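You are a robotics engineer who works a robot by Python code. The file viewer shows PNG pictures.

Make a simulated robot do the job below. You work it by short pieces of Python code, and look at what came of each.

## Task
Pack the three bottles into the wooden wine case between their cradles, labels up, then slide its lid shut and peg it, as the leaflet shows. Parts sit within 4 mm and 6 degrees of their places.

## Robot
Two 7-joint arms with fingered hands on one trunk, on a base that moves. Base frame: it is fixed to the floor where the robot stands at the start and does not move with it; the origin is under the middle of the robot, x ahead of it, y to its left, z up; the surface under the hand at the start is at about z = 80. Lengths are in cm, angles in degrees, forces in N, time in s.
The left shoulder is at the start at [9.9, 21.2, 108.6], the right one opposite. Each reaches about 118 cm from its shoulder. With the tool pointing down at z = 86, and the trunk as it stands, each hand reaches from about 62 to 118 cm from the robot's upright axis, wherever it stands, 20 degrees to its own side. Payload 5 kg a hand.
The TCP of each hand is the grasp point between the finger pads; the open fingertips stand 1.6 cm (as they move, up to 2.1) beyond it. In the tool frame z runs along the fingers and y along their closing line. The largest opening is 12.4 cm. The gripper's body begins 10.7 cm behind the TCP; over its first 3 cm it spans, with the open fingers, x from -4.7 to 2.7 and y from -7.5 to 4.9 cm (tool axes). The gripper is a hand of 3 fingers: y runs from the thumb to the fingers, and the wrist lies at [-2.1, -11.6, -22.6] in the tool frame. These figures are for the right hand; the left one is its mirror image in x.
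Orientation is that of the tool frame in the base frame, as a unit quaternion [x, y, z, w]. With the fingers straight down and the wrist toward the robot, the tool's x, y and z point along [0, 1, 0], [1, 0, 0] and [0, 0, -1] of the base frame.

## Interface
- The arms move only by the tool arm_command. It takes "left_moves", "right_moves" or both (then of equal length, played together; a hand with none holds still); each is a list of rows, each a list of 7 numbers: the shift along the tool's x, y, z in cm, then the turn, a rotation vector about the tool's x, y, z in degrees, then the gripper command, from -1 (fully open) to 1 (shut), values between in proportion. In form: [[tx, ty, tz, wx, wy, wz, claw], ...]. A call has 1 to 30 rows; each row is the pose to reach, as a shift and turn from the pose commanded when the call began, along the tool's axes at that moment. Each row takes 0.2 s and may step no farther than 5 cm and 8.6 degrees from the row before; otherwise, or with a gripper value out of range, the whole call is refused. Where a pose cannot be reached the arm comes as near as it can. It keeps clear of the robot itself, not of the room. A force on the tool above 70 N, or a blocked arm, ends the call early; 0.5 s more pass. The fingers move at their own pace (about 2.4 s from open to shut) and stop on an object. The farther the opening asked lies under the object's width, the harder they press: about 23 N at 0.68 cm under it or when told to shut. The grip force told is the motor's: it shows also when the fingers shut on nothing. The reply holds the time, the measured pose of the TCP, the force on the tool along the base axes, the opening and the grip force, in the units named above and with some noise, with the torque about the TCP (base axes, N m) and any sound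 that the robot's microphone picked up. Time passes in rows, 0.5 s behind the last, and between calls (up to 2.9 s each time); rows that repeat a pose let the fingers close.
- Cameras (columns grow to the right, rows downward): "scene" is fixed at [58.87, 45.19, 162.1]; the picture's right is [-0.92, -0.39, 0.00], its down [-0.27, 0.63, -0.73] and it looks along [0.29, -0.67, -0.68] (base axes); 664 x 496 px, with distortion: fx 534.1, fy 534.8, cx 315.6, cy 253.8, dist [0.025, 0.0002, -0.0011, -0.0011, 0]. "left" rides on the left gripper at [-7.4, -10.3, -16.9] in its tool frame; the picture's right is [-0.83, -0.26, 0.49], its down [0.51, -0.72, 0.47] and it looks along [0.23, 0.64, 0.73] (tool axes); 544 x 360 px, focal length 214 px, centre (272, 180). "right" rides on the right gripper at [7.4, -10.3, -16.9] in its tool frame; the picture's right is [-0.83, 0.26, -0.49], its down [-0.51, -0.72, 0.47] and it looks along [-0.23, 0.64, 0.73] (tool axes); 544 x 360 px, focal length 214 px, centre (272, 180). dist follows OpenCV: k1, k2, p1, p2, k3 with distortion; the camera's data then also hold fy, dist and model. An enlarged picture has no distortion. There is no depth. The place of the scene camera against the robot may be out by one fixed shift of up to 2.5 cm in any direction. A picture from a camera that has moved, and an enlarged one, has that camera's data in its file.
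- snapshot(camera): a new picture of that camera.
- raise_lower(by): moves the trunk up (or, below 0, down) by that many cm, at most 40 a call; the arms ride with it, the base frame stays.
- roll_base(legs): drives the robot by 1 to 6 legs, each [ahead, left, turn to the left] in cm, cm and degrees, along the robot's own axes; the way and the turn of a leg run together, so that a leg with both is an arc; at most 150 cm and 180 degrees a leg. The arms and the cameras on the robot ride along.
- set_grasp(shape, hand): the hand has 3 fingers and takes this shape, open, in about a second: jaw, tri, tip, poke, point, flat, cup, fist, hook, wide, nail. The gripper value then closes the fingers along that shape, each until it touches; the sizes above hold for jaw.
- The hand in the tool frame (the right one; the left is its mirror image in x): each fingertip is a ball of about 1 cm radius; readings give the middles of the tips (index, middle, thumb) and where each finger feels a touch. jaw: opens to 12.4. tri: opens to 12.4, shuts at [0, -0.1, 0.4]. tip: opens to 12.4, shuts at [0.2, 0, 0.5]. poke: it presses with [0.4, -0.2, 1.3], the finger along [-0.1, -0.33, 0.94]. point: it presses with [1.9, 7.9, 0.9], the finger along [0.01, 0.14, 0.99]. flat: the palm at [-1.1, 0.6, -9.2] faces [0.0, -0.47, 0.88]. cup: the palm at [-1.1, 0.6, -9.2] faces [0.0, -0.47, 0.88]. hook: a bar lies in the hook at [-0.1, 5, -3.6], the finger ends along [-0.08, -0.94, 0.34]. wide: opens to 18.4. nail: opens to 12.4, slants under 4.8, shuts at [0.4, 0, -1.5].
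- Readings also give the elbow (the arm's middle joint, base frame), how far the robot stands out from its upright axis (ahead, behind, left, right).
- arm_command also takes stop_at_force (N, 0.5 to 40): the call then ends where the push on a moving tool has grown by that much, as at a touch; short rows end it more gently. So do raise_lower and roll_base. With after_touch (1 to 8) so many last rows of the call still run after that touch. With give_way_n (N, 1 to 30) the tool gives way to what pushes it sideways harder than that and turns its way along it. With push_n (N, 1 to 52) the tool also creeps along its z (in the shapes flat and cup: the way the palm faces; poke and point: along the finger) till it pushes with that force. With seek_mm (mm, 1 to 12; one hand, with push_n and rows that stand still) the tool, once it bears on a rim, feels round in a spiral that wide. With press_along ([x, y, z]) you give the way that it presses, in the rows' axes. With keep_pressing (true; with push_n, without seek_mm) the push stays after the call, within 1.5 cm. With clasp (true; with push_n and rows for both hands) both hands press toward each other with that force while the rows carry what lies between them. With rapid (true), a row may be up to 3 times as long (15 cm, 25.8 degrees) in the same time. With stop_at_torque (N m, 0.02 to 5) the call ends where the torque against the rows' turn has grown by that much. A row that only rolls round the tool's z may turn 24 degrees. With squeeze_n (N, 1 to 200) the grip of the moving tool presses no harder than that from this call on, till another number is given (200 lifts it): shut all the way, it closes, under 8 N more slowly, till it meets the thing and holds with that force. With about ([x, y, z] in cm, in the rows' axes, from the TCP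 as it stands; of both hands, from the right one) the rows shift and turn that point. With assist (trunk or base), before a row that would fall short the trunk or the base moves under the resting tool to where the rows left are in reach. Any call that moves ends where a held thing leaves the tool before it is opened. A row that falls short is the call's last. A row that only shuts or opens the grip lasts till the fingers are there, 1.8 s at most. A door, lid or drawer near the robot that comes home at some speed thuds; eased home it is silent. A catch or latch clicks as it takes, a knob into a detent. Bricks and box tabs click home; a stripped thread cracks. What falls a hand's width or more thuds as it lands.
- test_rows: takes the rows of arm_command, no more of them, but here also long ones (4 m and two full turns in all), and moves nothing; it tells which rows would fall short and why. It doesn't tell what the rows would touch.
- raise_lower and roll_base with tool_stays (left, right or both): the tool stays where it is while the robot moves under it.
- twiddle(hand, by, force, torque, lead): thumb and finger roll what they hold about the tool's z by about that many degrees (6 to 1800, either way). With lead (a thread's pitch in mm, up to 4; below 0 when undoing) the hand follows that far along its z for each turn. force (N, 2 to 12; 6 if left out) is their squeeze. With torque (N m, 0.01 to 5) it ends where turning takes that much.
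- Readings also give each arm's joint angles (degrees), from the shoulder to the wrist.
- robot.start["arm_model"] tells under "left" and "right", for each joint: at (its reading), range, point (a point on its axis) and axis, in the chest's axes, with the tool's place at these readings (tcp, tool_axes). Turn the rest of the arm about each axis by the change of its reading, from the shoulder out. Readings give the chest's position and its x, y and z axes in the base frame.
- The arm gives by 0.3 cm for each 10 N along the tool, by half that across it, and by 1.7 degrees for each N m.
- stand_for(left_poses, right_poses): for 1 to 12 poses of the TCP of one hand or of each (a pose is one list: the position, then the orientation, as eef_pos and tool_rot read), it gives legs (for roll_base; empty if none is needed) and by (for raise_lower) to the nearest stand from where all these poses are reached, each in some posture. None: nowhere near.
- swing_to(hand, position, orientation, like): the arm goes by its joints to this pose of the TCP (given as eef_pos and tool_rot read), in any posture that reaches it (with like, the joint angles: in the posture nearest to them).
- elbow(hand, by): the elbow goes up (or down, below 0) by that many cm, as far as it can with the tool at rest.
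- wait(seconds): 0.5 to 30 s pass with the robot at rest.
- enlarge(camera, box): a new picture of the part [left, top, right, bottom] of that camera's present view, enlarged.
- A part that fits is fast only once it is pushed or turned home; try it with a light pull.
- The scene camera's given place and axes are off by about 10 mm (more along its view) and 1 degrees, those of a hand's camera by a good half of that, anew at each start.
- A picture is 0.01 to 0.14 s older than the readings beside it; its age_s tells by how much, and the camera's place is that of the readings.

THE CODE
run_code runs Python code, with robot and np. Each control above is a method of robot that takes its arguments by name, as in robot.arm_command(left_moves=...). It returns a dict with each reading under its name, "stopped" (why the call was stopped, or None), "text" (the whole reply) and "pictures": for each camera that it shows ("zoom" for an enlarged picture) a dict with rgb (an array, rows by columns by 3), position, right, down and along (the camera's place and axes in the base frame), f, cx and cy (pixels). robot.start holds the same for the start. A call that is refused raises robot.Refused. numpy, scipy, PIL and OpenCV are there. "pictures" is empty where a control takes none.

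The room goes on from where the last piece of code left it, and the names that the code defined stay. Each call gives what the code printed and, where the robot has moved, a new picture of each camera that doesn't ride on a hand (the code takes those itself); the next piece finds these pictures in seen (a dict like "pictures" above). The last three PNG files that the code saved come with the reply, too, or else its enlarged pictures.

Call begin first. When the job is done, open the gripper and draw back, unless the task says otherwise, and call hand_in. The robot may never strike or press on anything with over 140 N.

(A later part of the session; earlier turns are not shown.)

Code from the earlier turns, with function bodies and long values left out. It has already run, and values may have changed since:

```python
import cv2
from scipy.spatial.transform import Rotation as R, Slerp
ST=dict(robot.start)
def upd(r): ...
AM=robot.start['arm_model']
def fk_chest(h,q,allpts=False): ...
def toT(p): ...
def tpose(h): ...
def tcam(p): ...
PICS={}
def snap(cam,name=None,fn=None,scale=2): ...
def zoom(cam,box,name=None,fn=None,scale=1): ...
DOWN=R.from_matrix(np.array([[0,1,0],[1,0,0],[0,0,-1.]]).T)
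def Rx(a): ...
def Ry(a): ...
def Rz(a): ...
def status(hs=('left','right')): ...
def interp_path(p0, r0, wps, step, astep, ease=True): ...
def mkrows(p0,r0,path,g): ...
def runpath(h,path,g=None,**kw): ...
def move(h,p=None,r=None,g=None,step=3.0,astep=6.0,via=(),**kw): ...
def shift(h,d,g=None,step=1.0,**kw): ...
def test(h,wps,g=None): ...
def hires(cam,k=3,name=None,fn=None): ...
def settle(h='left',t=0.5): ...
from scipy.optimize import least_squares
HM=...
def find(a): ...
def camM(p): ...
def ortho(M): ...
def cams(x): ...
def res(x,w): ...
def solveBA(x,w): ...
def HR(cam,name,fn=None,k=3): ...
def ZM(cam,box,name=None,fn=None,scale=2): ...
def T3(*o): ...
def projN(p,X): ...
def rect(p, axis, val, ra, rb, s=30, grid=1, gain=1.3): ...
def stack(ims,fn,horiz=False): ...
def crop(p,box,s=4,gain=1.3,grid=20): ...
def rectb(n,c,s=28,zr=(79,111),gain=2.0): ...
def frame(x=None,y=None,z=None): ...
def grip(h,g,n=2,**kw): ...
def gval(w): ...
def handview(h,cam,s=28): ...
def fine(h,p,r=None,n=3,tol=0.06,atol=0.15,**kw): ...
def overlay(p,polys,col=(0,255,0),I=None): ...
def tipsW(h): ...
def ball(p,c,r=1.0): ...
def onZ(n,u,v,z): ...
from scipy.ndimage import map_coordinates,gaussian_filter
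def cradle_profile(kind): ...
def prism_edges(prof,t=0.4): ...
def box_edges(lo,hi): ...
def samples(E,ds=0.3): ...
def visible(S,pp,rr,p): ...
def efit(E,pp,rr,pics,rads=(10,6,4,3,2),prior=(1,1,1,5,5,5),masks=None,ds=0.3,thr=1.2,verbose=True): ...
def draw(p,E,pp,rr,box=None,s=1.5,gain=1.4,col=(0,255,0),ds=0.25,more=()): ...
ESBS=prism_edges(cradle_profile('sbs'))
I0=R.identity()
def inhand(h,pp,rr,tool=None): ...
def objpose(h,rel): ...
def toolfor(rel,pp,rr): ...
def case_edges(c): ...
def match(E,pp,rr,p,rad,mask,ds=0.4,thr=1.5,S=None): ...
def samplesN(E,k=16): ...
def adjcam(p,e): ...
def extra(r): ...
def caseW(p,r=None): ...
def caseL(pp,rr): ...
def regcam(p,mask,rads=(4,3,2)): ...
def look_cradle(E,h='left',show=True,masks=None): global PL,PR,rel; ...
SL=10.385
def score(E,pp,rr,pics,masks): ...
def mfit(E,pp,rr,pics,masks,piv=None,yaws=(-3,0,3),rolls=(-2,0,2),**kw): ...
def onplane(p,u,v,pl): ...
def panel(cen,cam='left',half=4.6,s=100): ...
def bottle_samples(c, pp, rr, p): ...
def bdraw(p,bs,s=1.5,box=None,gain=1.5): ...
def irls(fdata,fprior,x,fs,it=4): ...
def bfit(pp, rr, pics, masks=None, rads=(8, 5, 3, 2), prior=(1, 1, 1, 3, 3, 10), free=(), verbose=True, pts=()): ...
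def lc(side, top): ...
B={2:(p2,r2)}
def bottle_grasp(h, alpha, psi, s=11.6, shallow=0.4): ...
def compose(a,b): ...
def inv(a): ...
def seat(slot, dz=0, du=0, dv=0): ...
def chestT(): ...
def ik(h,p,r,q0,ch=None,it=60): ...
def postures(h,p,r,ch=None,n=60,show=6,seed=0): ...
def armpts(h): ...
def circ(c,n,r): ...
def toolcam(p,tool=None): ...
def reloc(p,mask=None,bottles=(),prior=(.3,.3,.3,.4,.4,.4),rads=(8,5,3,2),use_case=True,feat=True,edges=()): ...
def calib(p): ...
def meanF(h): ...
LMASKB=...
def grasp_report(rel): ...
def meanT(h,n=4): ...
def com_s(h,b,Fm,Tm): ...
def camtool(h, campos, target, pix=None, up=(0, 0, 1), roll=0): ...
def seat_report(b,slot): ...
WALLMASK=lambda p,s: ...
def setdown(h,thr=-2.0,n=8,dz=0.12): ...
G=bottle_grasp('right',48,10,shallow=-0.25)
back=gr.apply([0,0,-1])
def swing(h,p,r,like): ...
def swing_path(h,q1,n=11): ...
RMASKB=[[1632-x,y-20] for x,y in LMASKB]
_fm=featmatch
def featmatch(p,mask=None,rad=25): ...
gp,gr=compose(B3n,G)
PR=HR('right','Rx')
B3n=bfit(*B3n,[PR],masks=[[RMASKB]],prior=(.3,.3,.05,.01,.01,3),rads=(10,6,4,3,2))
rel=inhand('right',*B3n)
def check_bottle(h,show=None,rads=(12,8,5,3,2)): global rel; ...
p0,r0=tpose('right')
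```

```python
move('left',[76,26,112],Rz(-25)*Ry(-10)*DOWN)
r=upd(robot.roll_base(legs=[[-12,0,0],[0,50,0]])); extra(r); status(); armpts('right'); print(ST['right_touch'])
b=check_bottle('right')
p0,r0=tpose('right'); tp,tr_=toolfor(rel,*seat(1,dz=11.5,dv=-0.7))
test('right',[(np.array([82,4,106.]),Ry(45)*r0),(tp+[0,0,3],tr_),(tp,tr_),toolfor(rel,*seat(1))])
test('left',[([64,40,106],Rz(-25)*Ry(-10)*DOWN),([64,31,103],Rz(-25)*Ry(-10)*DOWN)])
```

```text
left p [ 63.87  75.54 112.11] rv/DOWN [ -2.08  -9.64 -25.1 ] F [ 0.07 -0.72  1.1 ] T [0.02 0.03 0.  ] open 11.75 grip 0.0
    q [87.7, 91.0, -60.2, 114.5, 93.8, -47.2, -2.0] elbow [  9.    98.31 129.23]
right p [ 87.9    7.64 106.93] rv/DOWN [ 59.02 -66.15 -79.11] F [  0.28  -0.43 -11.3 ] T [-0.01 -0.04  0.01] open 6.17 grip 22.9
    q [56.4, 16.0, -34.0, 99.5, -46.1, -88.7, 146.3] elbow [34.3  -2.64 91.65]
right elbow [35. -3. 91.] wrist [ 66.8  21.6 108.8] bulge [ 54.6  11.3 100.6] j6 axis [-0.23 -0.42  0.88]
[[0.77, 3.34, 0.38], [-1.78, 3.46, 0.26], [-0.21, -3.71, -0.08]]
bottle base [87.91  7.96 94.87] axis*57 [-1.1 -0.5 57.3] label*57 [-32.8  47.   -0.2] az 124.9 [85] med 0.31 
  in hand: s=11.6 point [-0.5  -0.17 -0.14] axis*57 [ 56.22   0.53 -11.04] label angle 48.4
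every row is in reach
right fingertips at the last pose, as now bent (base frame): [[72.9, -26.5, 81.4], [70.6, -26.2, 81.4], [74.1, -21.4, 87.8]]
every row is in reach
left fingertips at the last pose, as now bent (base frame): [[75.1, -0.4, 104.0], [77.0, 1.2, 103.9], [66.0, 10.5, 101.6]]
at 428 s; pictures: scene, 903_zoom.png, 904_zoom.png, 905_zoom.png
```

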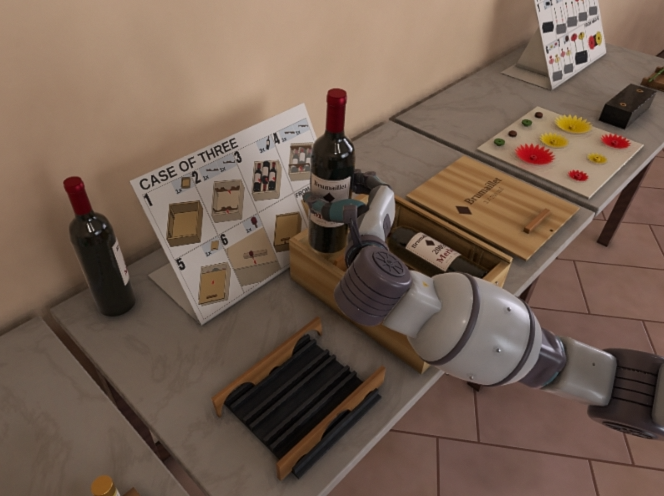

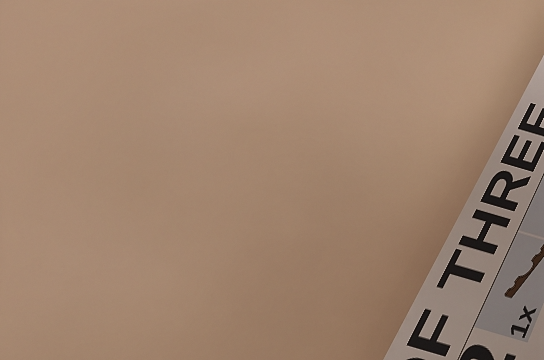

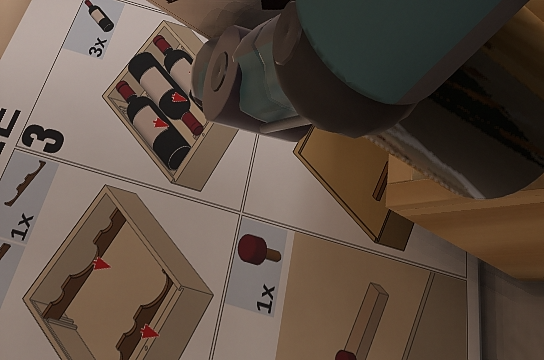

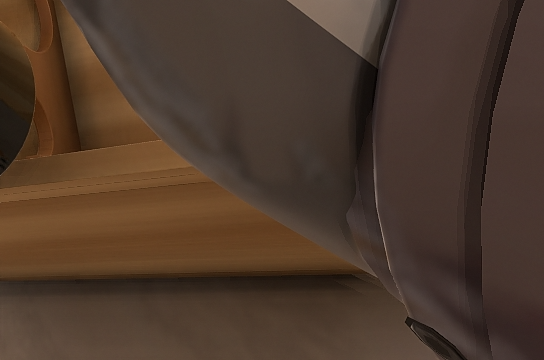

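```python
move('right',[82,4,106],Ry(45)*r0,step=2,astep=5); armpts('right')
move('left',[65,33,103],Rz(-25)*Ry(-10)*DOWN,step=3.5)
b=check_bottle('right')
tp,tr_=toolfor(rel,*seat(1,dz=11.0,dv=-0.8))
move('right',tp,tr_,via=[(tp+[1,0,3],tr_)],step=2,astep=6); status('right'); print(ST['right_touch'],ST['right_fingertips'])
PR=HR('right','Rx'); PL=HR('left','Lx')
PRr=reloc(PR,[RMASKB],rads=(6,4,3,2),edges=[(ESBS,caseW([SL,0,5.05],I0))],feat=False,prior=(.1,.1,.1,.15,.15,.15)); PLr=reloc(PL,rads=(5,3,2),prior=(.1,.1,.1,.15,.15,.15))
b=bfit(*objpose('right',rel),[PRr,PLr],masks=[[RMASKB],[HM['left']]],prior=(.7,.7,.5,3,3,8),rads=(16,12,8,5,3,2)); seat_report(b,1); grasp_report(inhand('right',*b))
stack([bdraw(PRr,[b],1.0),bdraw(PLr,[b],1.6)],'a.png',True)
```

```text
right elbow [39.  2. 93.] wrist [ 68.4  18.1 122.3] bulge [ 57.4  11.6 109.6] j6 axis [-0.29 -0.72  0.63]
bottle base [74.09  3.82 96.92] axis*57 [38.   0.9 42.9] label*57 [-27.4  44.6  23.3] az 121.5 [64] med 0.42 
  in hand: s=11.6 point [-0.39 -0.01  0.23] axis*57 [ 55.67  -0.41 -13.56] label angle 44.6
  >> right hand out of reach, approached as far as the arm can: row 11 (row 11: joint 2, 6 at its end (1 is at the shoulder); short by 0.7 cm and 6.0 degrees)
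  off by [2.24 0.11 4.64] 17.6
right p [ 79.16   3.47 100.65] rv/DOWN [ 24.38  25.42 -84.38] F [  0.32   1.09 -12.2 ] T [ 0.04 -0.07  0.03] open 6.1 grip 22.4
    q [79.7, -23.1, 39.7, 88.1, -57.2, -115.6, 44.0] elbow [ 45.19  24.96 106.15]
[[0.82, 3.41, 0.26], [-1.64, 3.55, 0.28], [0.02, -3.5, -0.07]] [[0.75, 4.0, 0.48], [-1.54, 4.28, 0.51], [0.07, -4.19, 0.3]]
right reloc n 0 [488, 85] med 0.19 true tool - reading [ 0.08 -0.19 -0.01] [-0.17  0.07 -0.03]
left reloc n 247 [304] med 0.19 true tool - reading [-0.06 -0.15  0.08] [-0.07  0.07  0.03]
bottle base [67.61  4.33 98.07] axis*57 [55.7 -5.  12.5] label*57 [-11.3  11.5  55. ] az 134.3 [72, 97] med 0.52 
  slot 1 du 2.30 | body dv -0.31 dz 14.11 | neck dv -2.18 dz 18.64 | roll (label toward +V) 11.8
  in hand: s=11.6 point [-0.28  0.15 -0.02] axis*57 [ 55.39   0.31 -14.67] label angle 43.5
at 457 s; pictures: scene, a.png
```

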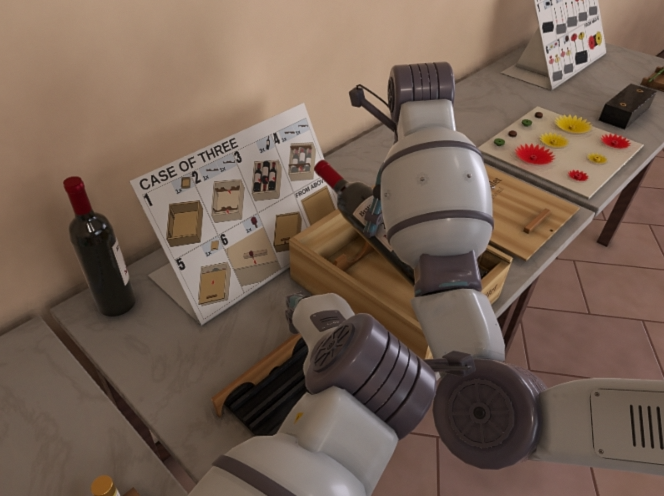

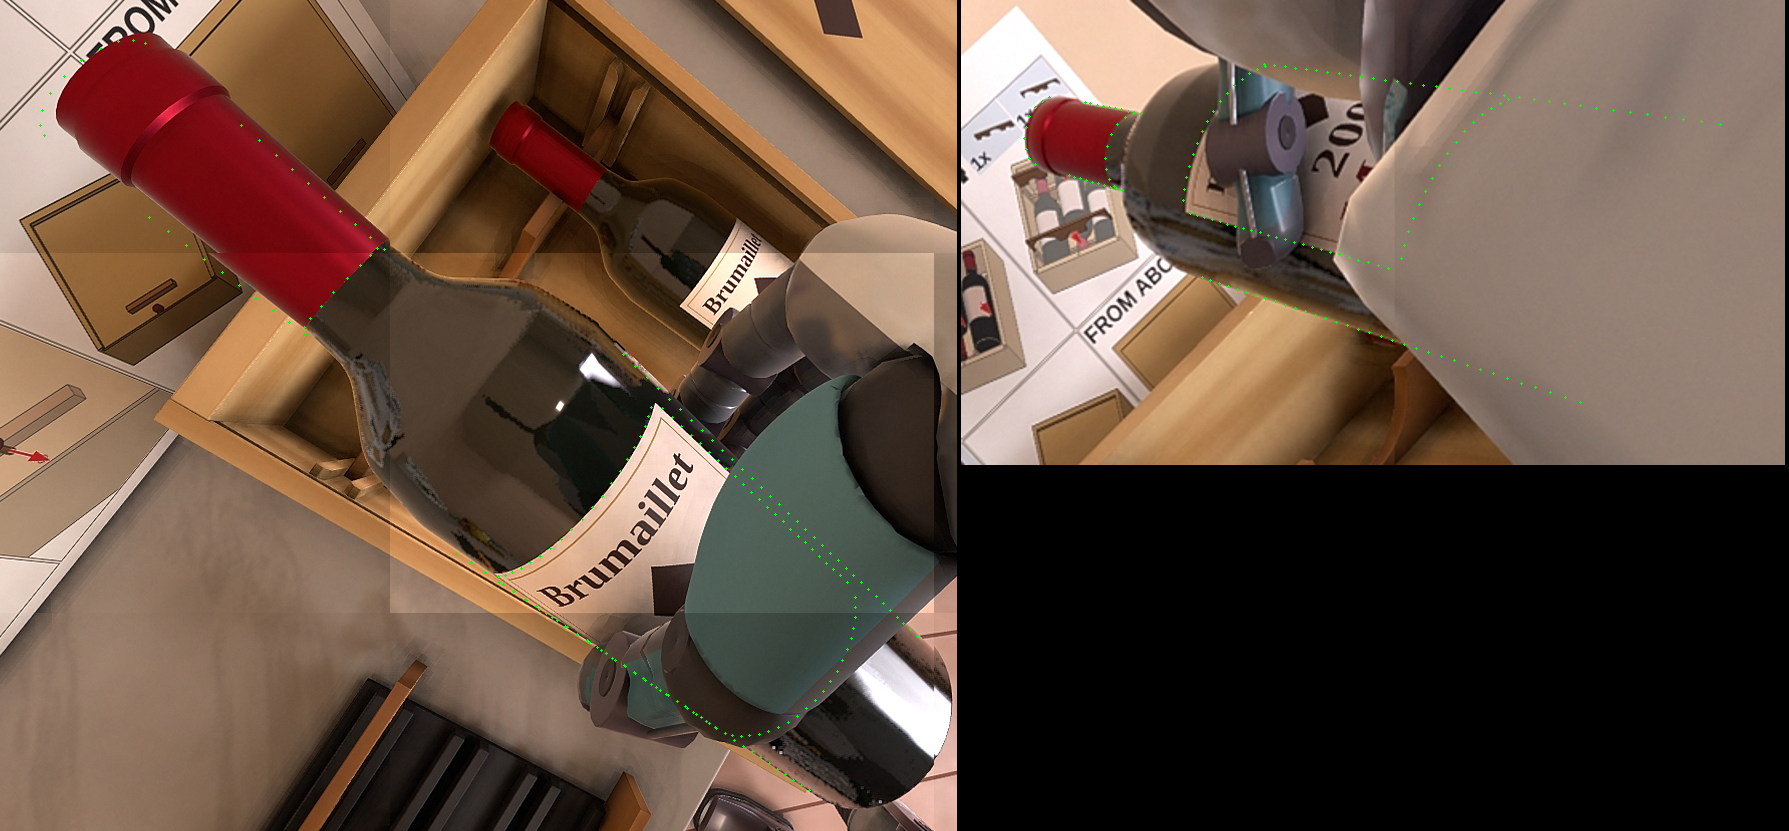

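```python
r45=Ry(40)*r0
move('right',[82,4,105],r45,step=2,astep=5); status('right'); print(ST['right_touch'])
def selfmotion(h,p,r,q0,sign,n=40,stepdeg=5):
    q=np.array(q0,float); out=[]; prev=None; c,C=chestT(); lo,hi=np.array(AM[h]['range']).T
    for i in range(n):
        P,M,pts,axs=fk_chest(h,q,True); J=np.vstack([np.cross(axs,P-pts).T,30*axs.T]); nv=np.linalg.svd(J)[2][-1]
        nv=nv*np.sign(nv[2])*sign if prev is None else nv*np.sign(nv@prev); prev=nv
        q1,e,W=ik(h,p,r,q+nv*stepdeg)
        if e>0.05 or np.abs(q1-q).max()<0.5: break
        q=q1; out.append((q,W[3]))
    return out
for sg in(-1,1):
    print(sg)
    for q,el in selfmotion('right',*tpose('right'),ST['right_joint angles'],sg,n=24,stepdeg=8)[::2]: print(q.round(0),el.round(0))
```

```text
right p [ 81.91   3.92 105.15] rv/DOWN [ 26.89 -35.96 -89.5 ] F [  0.24  -0.87 -11.3 ] T [ 0.01 -0.07  0.01] open 6.16 grip 23.3
    q [55.9, -0.1, -11.9, 104.5, -45.3, -104.6, 94.1] elbow [35.2   8.74 90.3 ]
[[0.67, 3.24, 0.39], [-1.73, 3.43, 0.32], [-0.09, -3.72, -0.05]]
-1
[  57.    4.  -15.  105.  -41. -108.   97.] [36.  6. 91.]
[  59.   11.  -22.  105.  -33. -113.  104.] [37.  0. 93.]
1
[  55.   -4.   -8.  105.  -49. -101.   91.] [35. 12. 90.]
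[ 54. -13.  -1. 105. -56. -94.  85.] [34. 19. 91.]
[ 55. -21.   6. 105. -63. -86.  81.] [33. 25. 93.]
at 462 s; pictures: scene
```

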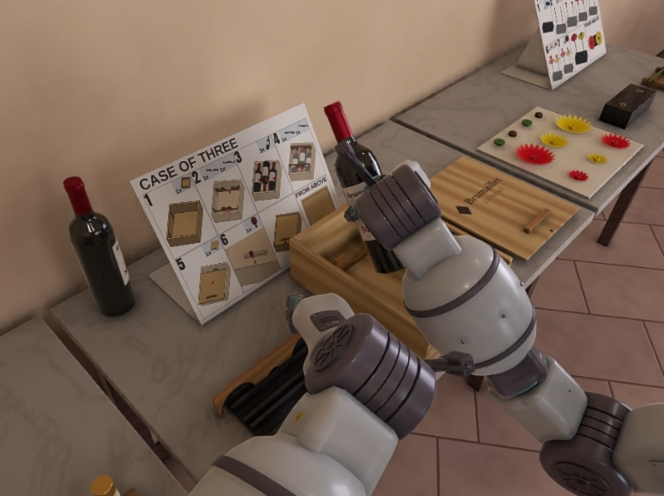

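```python
qn=np.array(ST['right_joint angles'])
for yaw,tilt,pos in((25,30,[84,0,105]),(40,35,[84,-2,105]),(55,40,[84,-4,105])):
    rr=Rz(yaw)*Ry(tilt)*r0; q=qn
    for pp,r_ in interp_path(*tpose('right'),[(pos,rr)],2,4): q,e,W=ik('right',pp,r_,q)
    print(yaw,tilt,q.round(0),round(e,2),'wrist',W[5].round(0))
    for q,el in selfmotion('right',pos,rr,q,-1,n=24,stepdeg=8)[::3]: print('   ',q.round(0),el.round(0))
```

```text
25 30 [ 48.   9.  -3. 113. -18. -82.  85.] 0.02 wrist [ 62.   5. 117.]
    [ 49.  14.  -7. 113. -15. -83.  90.] [30. -3. 88.]
    [ 52.  27. -18. 113.  -8. -86. 104.] [ 30. -12.  92.]
    [ 58.  38. -31. 113.  -0. -87. 117.] [ 31. -20.  99.]
    [ 67.  47. -46. 113.   6. -87. 129.] [ 32. -25. 106.]
    [ 79.  53. -62. 113.  11. -85. 139.] [ 34. -28. 113.]
    [ 93.  55. -79. 113.  16. -83. 148.] [ 35. -29. 119.]
    [106.  56. -96. 113.  20. -81. 156.] [ 36. -29. 125.]
    [ 120.   54. -113.  113.   23.  -77.  164.] [ 37. -28. 131.]
40 35 [ 49.  14.   2. 111.   1. -81.  69.] 0.01 wrist [ 63.  -2. 119.]
    [ 49.  19.  -2. 111.   3. -81.  74.] [30. -7. 89.]
    [ 51.  32. -13. 111.   9. -79.  89.] [ 29. -17.  94.]
    [ 56.  44. -26. 111.  15. -76. 103.] [ 29. -24. 101.]
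    [ 66.  53. -42. 111.  19. -73. 114.] [ 29. -29. 108.]
    [ 78.  59. -59. 111.  22. -69. 124.] [ 30. -31. 114.]
    [ 92.  62. -76. 111.  23. -66. 132.] [ 31. -32. 120.]
    [106.  62. -94. 111.  25. -63. 139.] [ 32. -33. 125.]
    [ 120.   61. -111.  111.   25.  -60.  146.] [ 33. -32. 130.]
55 40 [ 51.  19.   5. 107.  18. -81.  54.] 0.01 wrist [ 64.  -8. 120.]
    [ 51.  24.   1. 107.  21. -79.  58.] [ 30. -11.  92.]
    [ 52.  37. -10. 107.  27. -73.  72.] [ 28. -20.  97.]
    [ 57.  49. -24. 107.  31. -67.  84.] [ 27. -27. 104.]
    [ 66.  58. -40. 107.  34. -60.  95.] [ 27. -31. 111.]
    [ 78.  63. -57. 107.  35. -55. 103.] [ 27. -33. 116.]
    [ 92.  66. -75. 107.  36. -51. 110.] [ 28. -34. 121.]
    [106.  67. -92. 107.  36. -48. 117.] [ 29. -34. 126.]
    [ 120.   65. -110.  107.   35.  -44.  124.] [ 29. -34. 130.]
at 462 s; pictures: none, as the robot has not moved
```

```python
rr=Rz(40)*Ry(35)*r0
move('right',[84,-2,105],rr,step=2,astep=5); status('right')
r=upd(robot.elbow(hand='right',by=28)); extra(r); status('right'); print(ST['right_touch'])
PR=HR('right','Rx'); rel_a=rel
best=None
for dy in(-3,0,3):
    q_=objpose('right',rel); c=q_[0]+q_[1].apply([0,0,11.6]); r2=R.from_rotvec(tpose('right')[1].apply([0,np.radians(dy),0]))*q_[1]
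    b=bfit(c-r2.apply([0,0,11.6]),r2,[PR],masks=[[RMASKB]],prior=(.5,.5,.5,2,2,5),rads=(14,8,5,3,2)); grasp_report(inhand('right',*b))
bdraw(PR,[b],1.0).save('a.png')
tp,tr_=toolfor(rel,*seat(1,dz=11.0,dv=-0.8))
test('right',[(tp+[1,-2,4],tr_),(tp,tr_),toolfor(rel,*seat(1))])
```

```text
right p [ 84.03  -1.87 104.86] rv/DOWN [ 39.71 -25.07 -51.27] F [ -0.37  -0.15 -12.3 ] T [ 0.01 -0.08 -0.02] open 6.16 grip 23.1
    q [49.1, 19.0, -2.3, 111.3, 3.2, -80.4, 74.9] elbow [29.91 -6.99 89.41]
right p [ 83.99  -1.85 104.84] rv/DOWN [ 39.66 -25.18 -51.02] F [ -0.22   0.56 -11.4 ] T [ 0.04 -0.04  0.  ] open 6.04 grip 22.9
    q [85.4, 60.9, -67.9, 111.5, 22.5, -67.5, 128.3] elbow [ 29.92 -31.76 117.35]
[[0.67, 3.22, 0.32], [-1.74, 3.5, 0.26], [-0.09, -3.66, -0.12]]
bottle base [79.36 -5.79 94.3 ] axis*57 [23.8 19.7 48.3] label*57 [-51.1  -1.5  25.8] az 181.7 [37] med 0.36 
  in hand: s=11.6 point [-0.43  0.02  0.67] axis*57 [ 55.97   0.5  -12.25] label angle 26.9
bottle base [79.84 -5.37 93.97] axis*57 [20.4 18.2 50.4] label*57 [-52.2  -5.3  23. ] az 185.8 [38] med 0.48 
  in hand: s=11.6 point [-0.42 -0.2   0.52] axis*57 [ 54.92  -0.07 -16.34] label angle 24.3
bottle base [79.48 -5.37 94.1 ] axis*57 [20.3 17.2 50.8] label*57 [-53.6   6.3  19.3] az 173.3 [47] med 0.54 
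  in hand: s=11.6 point [-0.57 -0.22  0.05] axis*57 [ 54.69   0.74 -17.09] label angle 36.5
every row is in reach
right fingertips at the last pose, as now bent (base frame): [[72.8, -27.0, 81.9], [70.4, -26.7, 82.1], [74.2, -21.6, 87.9]]
at 478 s; pictures: scene, a.png
```

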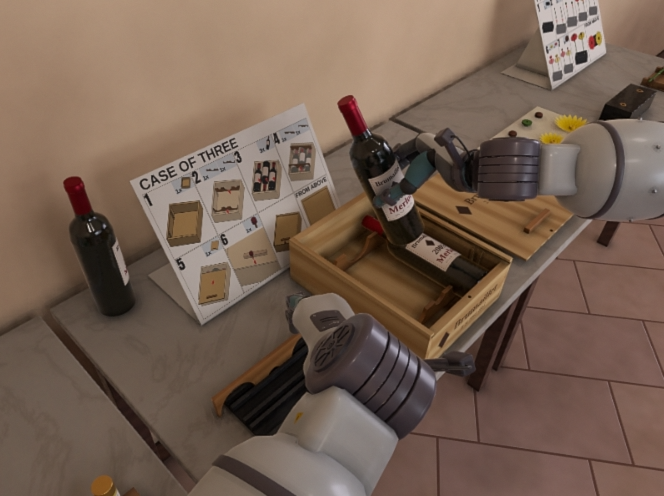

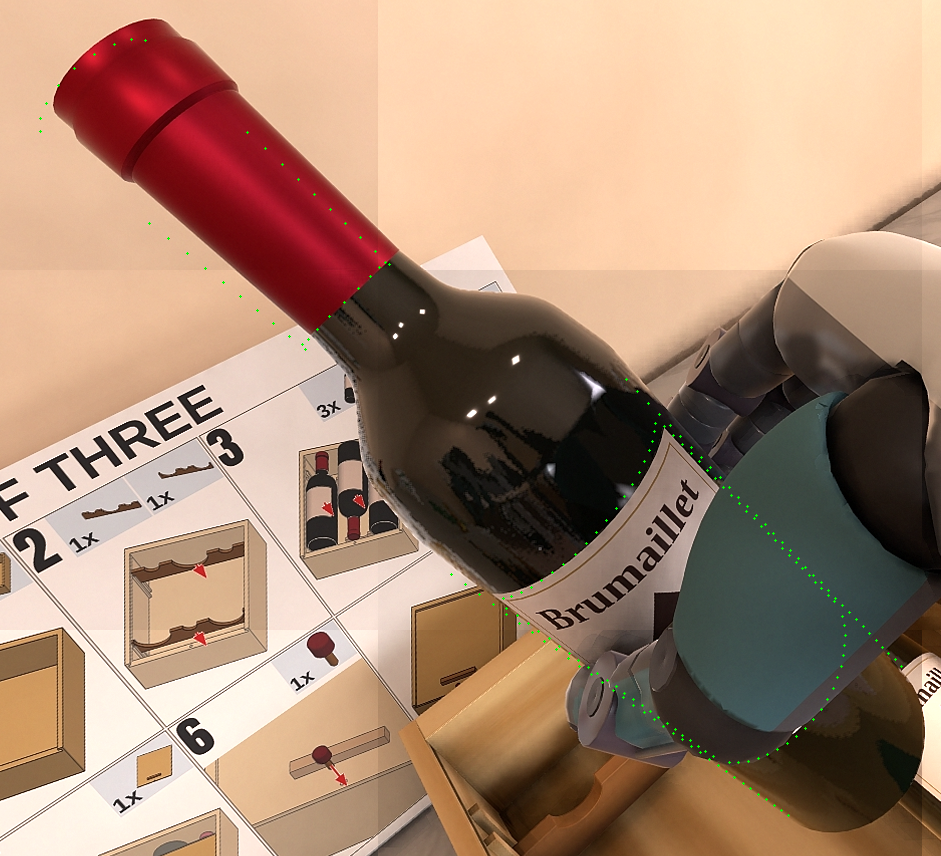

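```python
CAPS=np.array([[r_*np.cos(a),r_*np.sin(a),s] for s,r_ in((23.89,1.42),(28.2,1.53),(29.2,1.53),(29.73,1.4)) for a in np.linspace(0,2*np.pi,24,endpoint=False)])
def red_contour(p,near):
    im=p['rgb'].astype(float); m=((im[...,0]>35)&(im[...,0]>2.3*im[...,1])&(im[...,2]>0.9*im[...,1]-2)).astype('uint8')
    m=cv2.morphologyEx(m,cv2.MORPH_CLOSE,np.ones((7,7),'uint8')); m=cv2.morphologyEx(m,cv2.MORPH_OPEN,np.ones((5,5),'uint8'))
    cs=[c for c in cv2.findContours(m,cv2.RETR_EXTERNAL,cv2.CHAIN_APPROX_NONE)[0] if cv2.contourArea(c)>600]
    c=min(cs,key=lambda c:np.linalg.norm(c[:,0].mean(0)-near)/np.sqrt(cv2.contourArea(c)))
    c=c[:,0].astype(float)+.5; H,W=m.shape; c=c[(c[:,0]>3)&(c[:,1]>3)&(c[:,0]<W-3)&(c[:,1]<H-3)]
    return c[::max(1,len(c)//80)]
def cap_init(pp,rr,p,mask,prior=(.25,.25,.25,8,8)):
    mid=np.array([0,0,11.6]); ct=red_contour(p,projN(p,pp+rr.apply([0,0,27])))
    def un(y):
        r1=rr*R.from_rotvec(np.radians([y[3],y[4],0])); return pp+rr.apply(mid+y[:3])-r1.apply(mid),r1
    def f(y):
        q,r1=un(y); hull=cv2.convexHull(projN(p,q+r1.apply(CAPS)).astype('float32'))
        return np.r_[np.array([cv2.pointPolygonTest(hull,(float(a),float(b)),True) for a,b in ct])/3,y/np.array(prior)]
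    y=least_squares(f,np.zeros(5),diff_step=None,x_scale=[.1,.1,.1,1,1],jac=lambda y:np.array([(f(y+d)-f(y-d))/(2*d.sum()) for d in np.eye(5)*[.02,.02,.02,.1,.1]]).T,loss='soft_l1',max_nfev=30).x
    q,r1=un(y); best=None
    # roll from the label's brightness
    g=p['rgb'].astype(float).mean(2); A=np.radians(np.arange(-100,101,2.)); ss=np.arange(7.5,16,0.5)
    X=np.array([[[3.7*np.cos(a),3.7*np.sin(a),s] for s in ss] for a in A]); W=q+r1.apply(X.reshape(-1,3)); uv=projN(p,W)
    nrm=r1.apply(X.reshape(-1,3)*[1,1,0])/3.7; v=p['position']-W; v/=np.linalg.norm(v,axis=1)[:,None]
    ok=(np.einsum('ij,ij->i',nrm,v)>0.2)&np.array([all(cv2.pointPolygonTest(np.array(m,'float32'),(float(a),float(b)),False)<0 for m in mask) for a,b in uv])
    val=map_coordinates(g,[uv[:,1]-.5,uv[:,0]-.5],order=1).reshape(len(A),-1); ok=ok.reshape(len(A),-1)
    prof=np.array([np.median(v_[o]) if o.sum()>2 else np.nan for v_,o in zip(val,ok)]); thr=0.55*np.nanpercentile(prof,80)
    sc=[np.nansum(np.where(np.abs(np.degrees(A)-d)<60,1,-1)*np.clip(prof-thr,-20,20))-0.5*abs(d) for d in np.arange(-30,31)]
    return q,r1*Rz(np.arange(-30,31)[int(np.argmax(sc))])
def fit_held(h,p,show=None):
    mk=[LMASKB if h=='left' else RMASKB]; tool=p.get('tool_true',p['tool'])
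    b=cap_init(*compose(tool,rel),p,mk)
    b=bfit(*b,[p],masks=[mk],prior=(.3,.3,.3,2,2,5),rads=(6,4,3,2)); grasp_report(inhand(h,*b,tool))
    if show: bdraw(p,[b],1.0).save(show)
    return b
b=fit_held('right',PR,'a.png'); rel=inhand('right',*b)
tp,tr_=toolfor(rel,*seat(1,dz=11.0,dv=-0.8)); print(tp,tr_.as_matrix())
q=np.array(ST['right_joint angles'])
for pp,r_ in interp_path(*tpose('right'),[(tp+[1,-2,4],tr_),(tp,tr_),toolfor(rel,*seat(1))],3,8): q,e,W=ik('right',pp,r_,q); print(q.round(0),round(e,2),W[5].round(0))
```

```text
bottle base [78.02 -4.9  94.86] axis*57 [24.2 15.2 49.7] label*57 [-49.   24.9  16.3] az 153.0 [45] med 0.48 
  in hand: s=11.6 point [-0.53 -0.61 -0.7 ] axis*57 [ 55.23   4.52 -14.59] label angle 55.2
[76.87  3.79 94.98] [[ 0.96  0.08 -0.26]
 [ 0.26 -0.57  0.78]
 [-0.08 -0.82 -0.57]]
[ 86.  61. -68. 111.  25. -68. 127.] 0.0 [ 63.  -2. 119.]
[ 87.  60. -67. 110.  32. -69. 125.] 0.0 [ 64.  -2. 120.]
[ 89.  60. -67. 108.  41. -71. 121.] 0.0 [ 65.  -3. 122.]
[ 90.  59. -66. 106.  50. -74. 118.] 0.0 [ 66.  -3. 123.]
[ 91.  58. -66. 102.  58. -76. 115.] 0.0 [ 68.  -4. 124.]
[ 92.  57. -65.  99.  65. -79. 113.] 0.0 [ 70.  -5. 124.]
[ 92.  55. -65.  95.  72. -82. 110.] 0.0 [ 72.  -6. 125.]
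[ 92.  54. -65.  91.  78. -86. 108.] 0.0 [ 74.  -7. 124.]
[ 93.  52. -65.  86.  83. -89. 106.] 0.0 [ 77.  -8. 124.]
[ 93.  50. -64.  81.  89. -93. 104.] 0.0 [ 79.  -9. 123.]
[ 92.  48. -64.  78.  92. -96. 103.] 0.0 [ 80. -10. 122.]
[ 92.  48. -64.  76.  93. -97. 103.] 0.0 [ 81. -10. 121.]
[ 92.  48. -64.  77.  93. -97. 103.] 0.0 [ 81. -10. 121.]
[ 91.  48. -65.  78.  93. -96. 104.] 0.0 [ 80.  -9. 119.]
[ 90.  48. -65.  78.  92. -94. 104.] 0.0 [ 80.  -8. 118.]
[ 89.  48. -65.  79.  92. -94. 104.] 0.0 [ 80.  -8. 117.]
[ 89.  47. -65.  78.  92. -93. 104.] 0.01 [ 80.  -8. 117.]
[ 88.  47. -66.  78.  91. -92. 103.] 0.0 [ 80.  -8. 115.]
[ 86.  46. -66.  77.  90. -90. 102.] 0.0 [ 80.  -7. 112.]
[ 85.  46. -67.  75.  90. -88. 101.] 0.0 [ 80.  -7. 109.]
[ 84.  45. -67.  74.  89. -87. 100.] 0.0 [ 80.  -7. 107.]
[ 83.  45. -67.  74.  89. -86. 100.] 0.01 [ 80.  -7. 106.]
at 478 s; pictures: a.png
```

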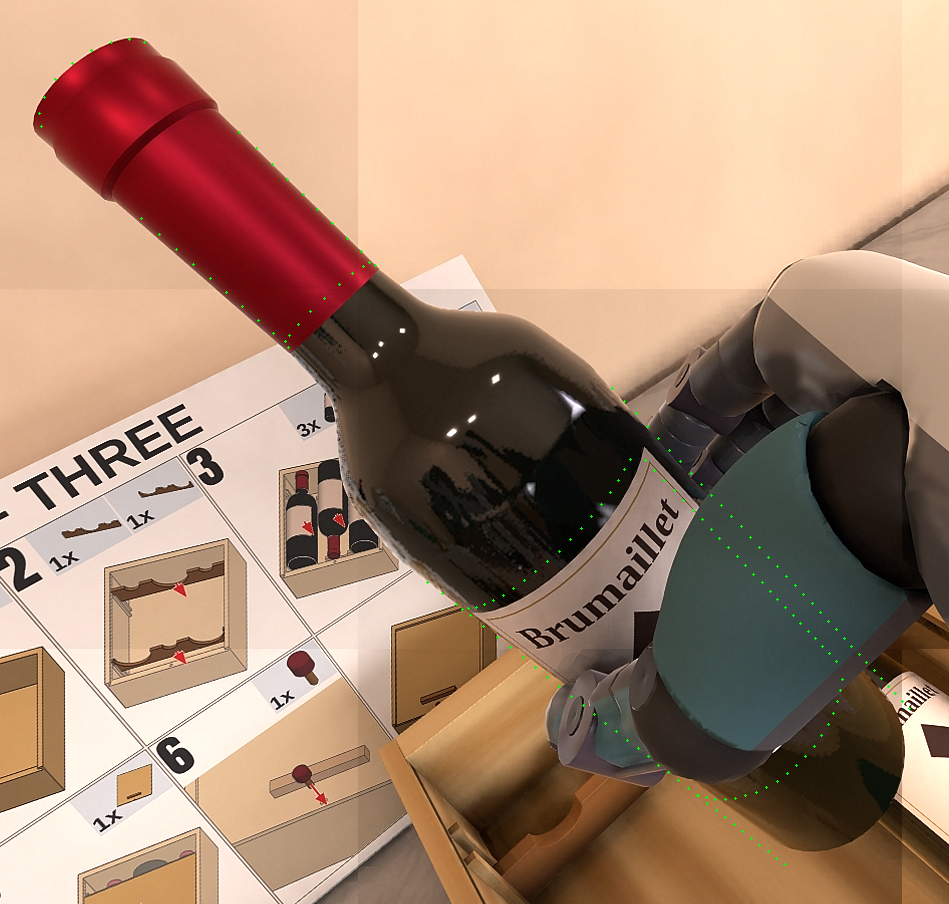

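```python
b=bfit(*objpose('right',rel_a),[PR],masks=[[RMASKB]],prior=(.5,.5,1.5,8,8,8),rads=(4,3,2),pts=[(PR,830,519,lc(1,1)),(PR,669,686,lc(-1,1)),(PR,523,382,[0,0,23.89]),(PR,349,224.5,[0,0,28.2])])
rel=inhand('right',*b); grasp_report(rel); bdraw(PR,[b],1.0).save('a.png')
```

```text
bottle base [79.68 -5.38 93.82] axis*57 [18.8 16.3 51.6] label*57 [-53.7  12.5  15.7] az 166.9 [72] med 0.30 
  in hand: s=11.6 point [-0.78 -0.12  0.02] axis*57 [ 54.1    0.72 -18.85] label angle 43.6
at 478 s; pictures: a.png
```

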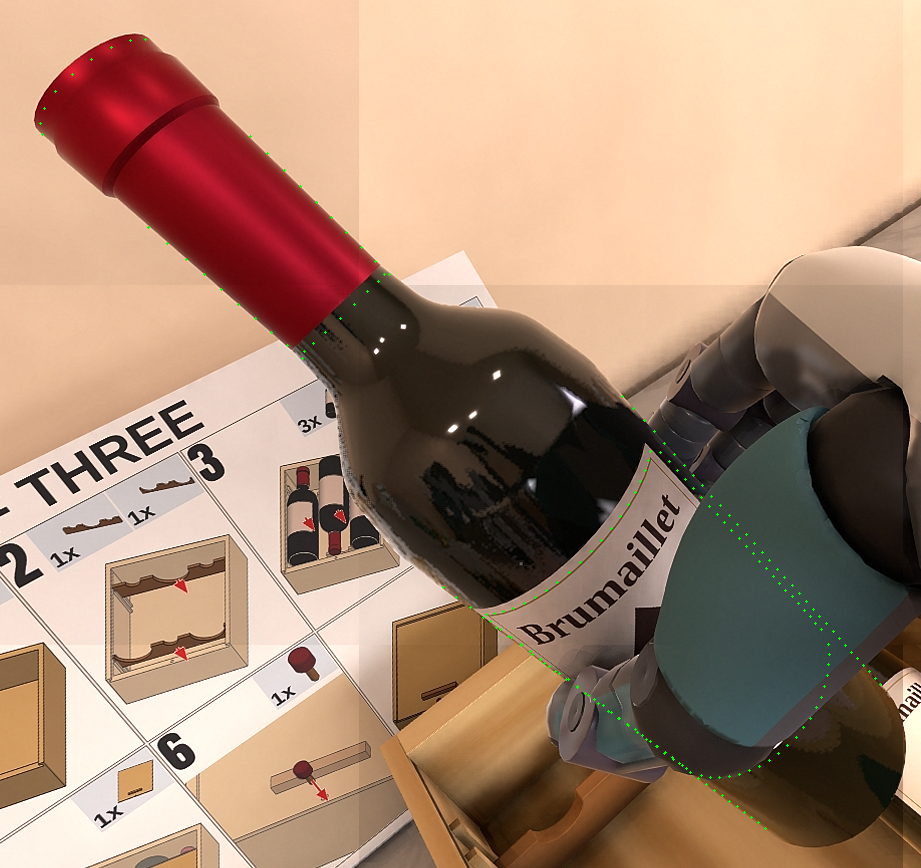

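```python
b=bfit(*b,[PR],masks=[[RMASKB]],prior=(.5,.5,1.5,8,8,8),rads=(12,12,8,5,3,2))
rel=inhand('right',*b); grasp_report(rel); bdraw(PR,[b],1.0).save('a.png')
tp,tr_=toolfor(rel,*seat(1,dz=11.0,dv=-0.8)); print(tp,tr_.as_matrix())
q=np.array(ST['right_joint angles'])
for pp,r_ in interp_path(*tpose('right'),[(tp+[1,-2,4],tr_),(tp,tr_),toolfor(rel,*seat(1))],3,8)[::3]: q,e,W=ik('right',pp,r_,q); print(q.round(0),round(e,2),W[5].round(0))
```

```text
bottle base [79.58 -5.32 94.06] axis*57 [19.6 16.2 51.3] label*57 [-53.2  14.2  15.9] az 165.1 [81] med 0.26 
  in hand: s=11.6 point [-0.6  -0.12 -0.07] axis*57 [ 54.32   1.2  -18.2 ] label angle 45.2
[77.04  3.56 95.67] [[ 0.95  0.02 -0.32]
 [ 0.24 -0.71  0.67]
 [-0.21 -0.71 -0.67]]
[ 86.  61. -68. 111.  25. -69. 127.] 0.0 [ 63.  -1. 119.]
[ 91.  58. -67. 105.  49. -78. 118.] 0.0 [ 67.  -2. 124.]
[ 95.  52. -67.  94.  68. -90. 112.] 0.0 [ 73.  -3. 126.]
[  96.   46.  -67.   79.   84. -102.  107.] 0.0 [ 81.  -5. 125.]
[  96.   44.  -67.   74.   88. -106.  106.] 0.0 [ 83.  -6. 123.]
[  94.   43.  -68.   76.   87. -103.  108.] 0.0 [ 82.  -4. 120.]
[ 90.  42. -69.  74.  85. -99. 106.] 0.0 [ 82.  -3. 114.]
[ 87.  41. -70.  71.  83. -95. 105.] 0.0 [ 82.  -3. 109.]
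at 478 s; pictures: a.png
```

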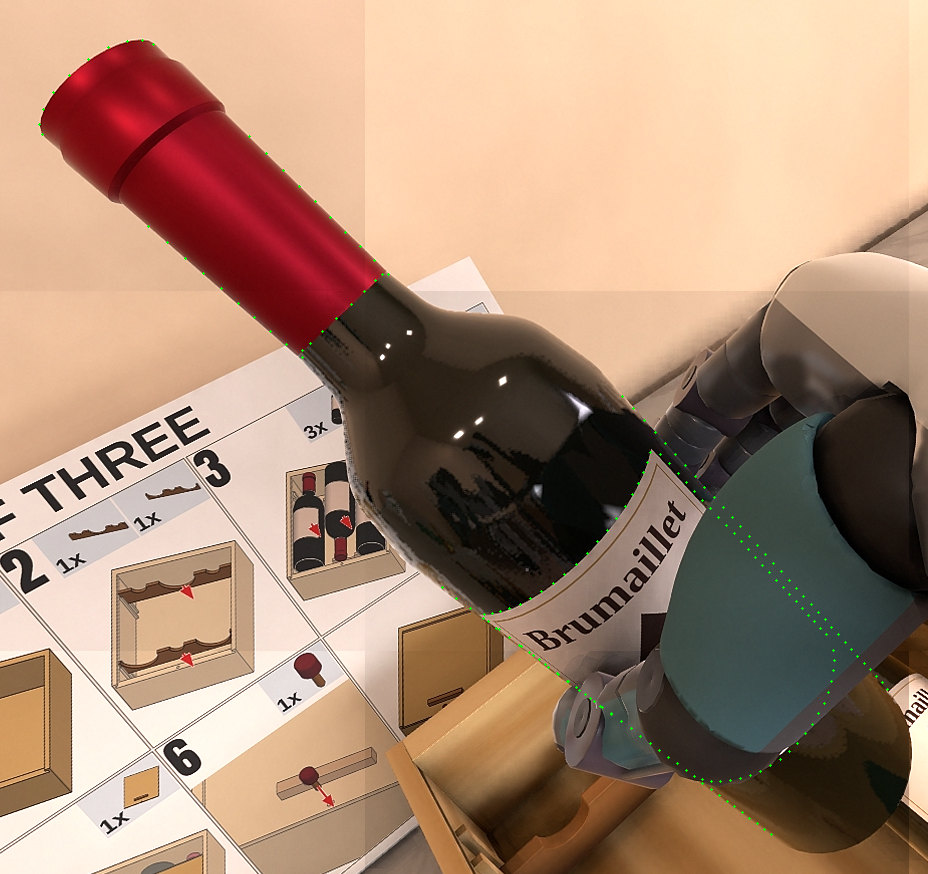

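```python
move('right',tp,tr_,via=[(tp+[1,-2,4],tr_)],step=2.2,astep=6); status('right'); print(ST['right_touch'],ST['right_fingertips'])
def measure_held(h,slot,other=True,wall=False):
    global rel,PH,PO
    o='left' if h=='right' else 'right'; mk=[LMASKB if h=='left' else RMASKB]; pr=(.1,.1,.1,.15,.15,.15)
    PH=reloc(HR(h,h[0].upper()+'x'),mk,rads=(6,4,3,2),edges=[(ESBS,caseW([SL,0,5.05],I0))],feat=False,prior=pr)
    b=compose(PH['tool_true'],rel)
    try: b=cap_init(*b,PH,mk) if not wall else b
    except Exception as ex: print('cap_init failed',ex)
    b0=compose(PH['tool_true'],rel); ax=b[1].apply([0,0,1]); v=np.cross(b0[1].apply([0,0,1]),ax); r1=R.from_rotvec(v)*b0[1]; b=(b[0],r1)
    b=bfit(*b,[PH],masks=[mk],prior=(.4,.4,.8,4,4,8),rads=(12,12,8,5,3,2),verbose=False); seat_report(b,slot); ims=[]
    if other:
        PO=reloc(HR(o,o[0].upper()+'x'),rads=(5,3,2),prior=pr)
        b=bfit(*b,[PH,PO],masks=[mk,[HM[o]]+(WALLMASK(PO,1 if o=='left' else -1) if wall else [])],prior=(.4,.4,.4,2,2,5),rads=(8,5,3,2)); seat_report(b,slot); ims=[bdraw(PO,[b],1.5)]
    rel=inhand(h,*b); grasp_report(rel); stack([bdraw(PH,[b],1.0)]+ims,'a.png',True)
    return b
b=measure_held('right',1)
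```

```text
right p [77.16  3.49 95.81] rv/DOWN [ 21.1   47.2  -76.02] F [ -0.06  -0.13 -12.4 ] T [ 0.02 -0.08  0.01] open 6.11 grip 22.9
    q [92.3, 43.0, -66.0, 75.5, 85.6, -104.3, 107.6] elbow [ 41.67 -21.92 116.78]
[[0.79, 3.38, 0.24], [-1.62, 3.75, 0.25], [0.01, -3.45, -0.11]] [[0.84, 4.0, 0.63], [-1.54, 4.37, 0.57], [0.11, -4.14, 0.33]]
right reloc n 0 [352, 66] med 0.51 true tool - reading [ 0.04 -0.05  0.02] [-0.13 -0.03  0.04]
  slot 1 du 0.37 | body dv -0.91 dz 11.18 | neck dv -1.06 dz 10.63 | roll (label toward +V) -1.2
left reloc n 271 [737] med 0.15 true tool - reading [-0.07 -0.15  0.07] [-0.07  0.05  0.04]
bottle base [65.12  3.3  95.83] axis*57 [57.3 -0.2  0.1] label*57 [-0.1 -0.6 57.3] az 265.2 [83, 152] med 0.42 
  slot 1 du 0.23 | body dv -0.95 dz 10.91 | neck dv -1.08 dz 10.95 | roll (label toward +V) -0.7
  in hand: s=11.6 point [-0.49  0.13 -0.04] axis*57 [ 54.27   1.29 -18.33] label angle 44.5
at 496 s; pictures: scene, a.png
```

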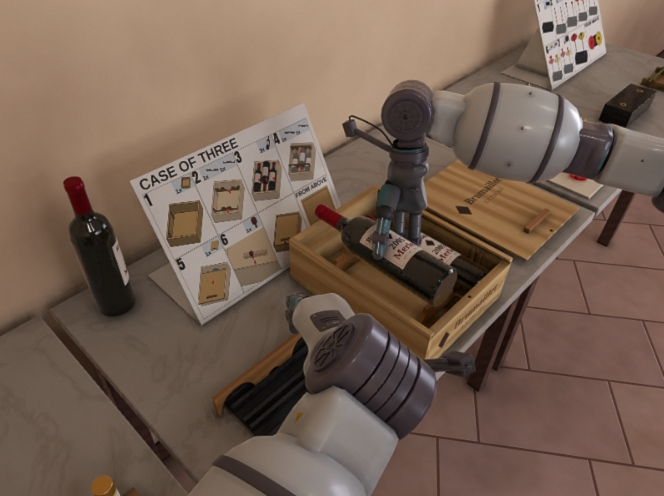

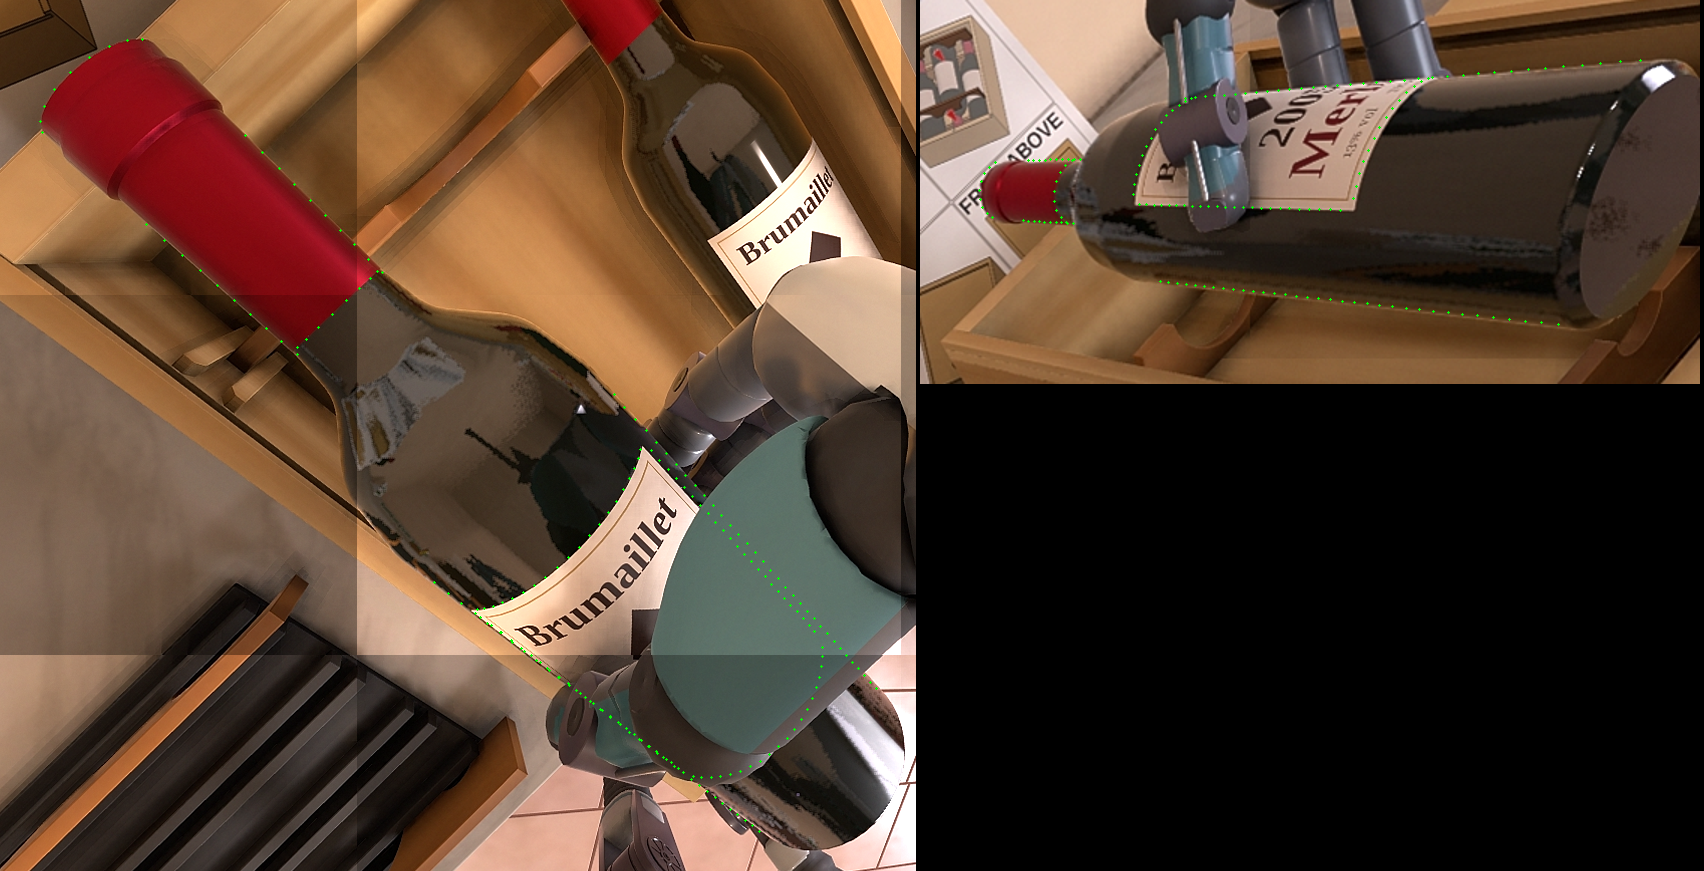

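```python
wps=[toolfor(rel,*seat(1,dz=dz,dv=dv)) for dz,dv in((9,-.7),(6.5,-.7),(4.5,-.7),(3.5,-.7))]
runpath('right',wps); print(ST['right_touch'],toT(ST['right_force']))
wps=[toolfor(rel,*seat(1,dz=dz,dv=dv)) for dz,dv in((3,-.65),(2.5,-.55),(2,-.42),(1.6,-.32),(1.2,-.24),(.9,-.18),(.7,-.15),(.7,-.15))]
runpath('right',wps,stop_at_force=4); status('right'); print(ST['right_touch'])
b=measure_held('right',1,wall=True)
```

```text
[[0.74, 3.35, 0.29], [-1.51, 3.7, 0.25], [-0.13, -3.43, -0.11]] [ -0.35   0.08 -11.3 ]
  >> stopped in row 7 (right hand): the force on the tool changed by as much as was asked; the commanded pose now lies on the row's line, as far along as the tool got
STOPPED: stopped in row 7 (right hand): the force on the tool changed by as much as was asked; the commanded pose now lies on the row's line, as far along as the tool got
right p [76.81  4.2  86.21] rv/DOWN [ 20.04  46.75 -76.03] F [  0.08  -2.66 -12.3 ] T [ 0.1  -0.08  0.02] open 6.17 grip 22.7
    q [87.4, 41.1, -68.7, 72.4, 82.2, -97.8, 105.3] elbow [ 41.53 -20.67 113.19]
STOPPED stopped in row 7 (right hand): the force on the tool changed by as much as was asked; the commanded pose now lies on the row's line, as far along as the tool got
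[[0.72, 3.43, 0.29], [-1.51, 3.68, 0.32], [0.09, -3.63, 0.07]]
right reloc n 0 [289, 91] med 0.50 true tool - reading [0.05 0.05 0.06] [-0.24  0.15  0.  ]
  slot 1 du -0.07 | body dv -0.19 dz 1.51 | neck dv -0.13 dz 1.34 | roll (label toward +V) 1.5
left reloc n 298 [714] med 0.16 true tool - reading [-0.08 -0.16  0.09] [-0.05  0.07  0.05]
bottle base [64.81  4.04 86.37] axis*57 [57.3  0.3 -0.3] label*57 [ 0.2  1.8 57.3] az 82.3 [74, 71] med 0.46 
  slot 1 du -0.07 | body dv -0.17 dz 1.42 | neck dv -0.13 dz 1.35 | roll (label toward +V) 1.8
  in hand: s=11.6 point [-0.43 -0.01 -0.01] axis*57 [ 54.31   1.34 -18.23] label angle 46.1
at 515 s; pictures: scene, a.png
```

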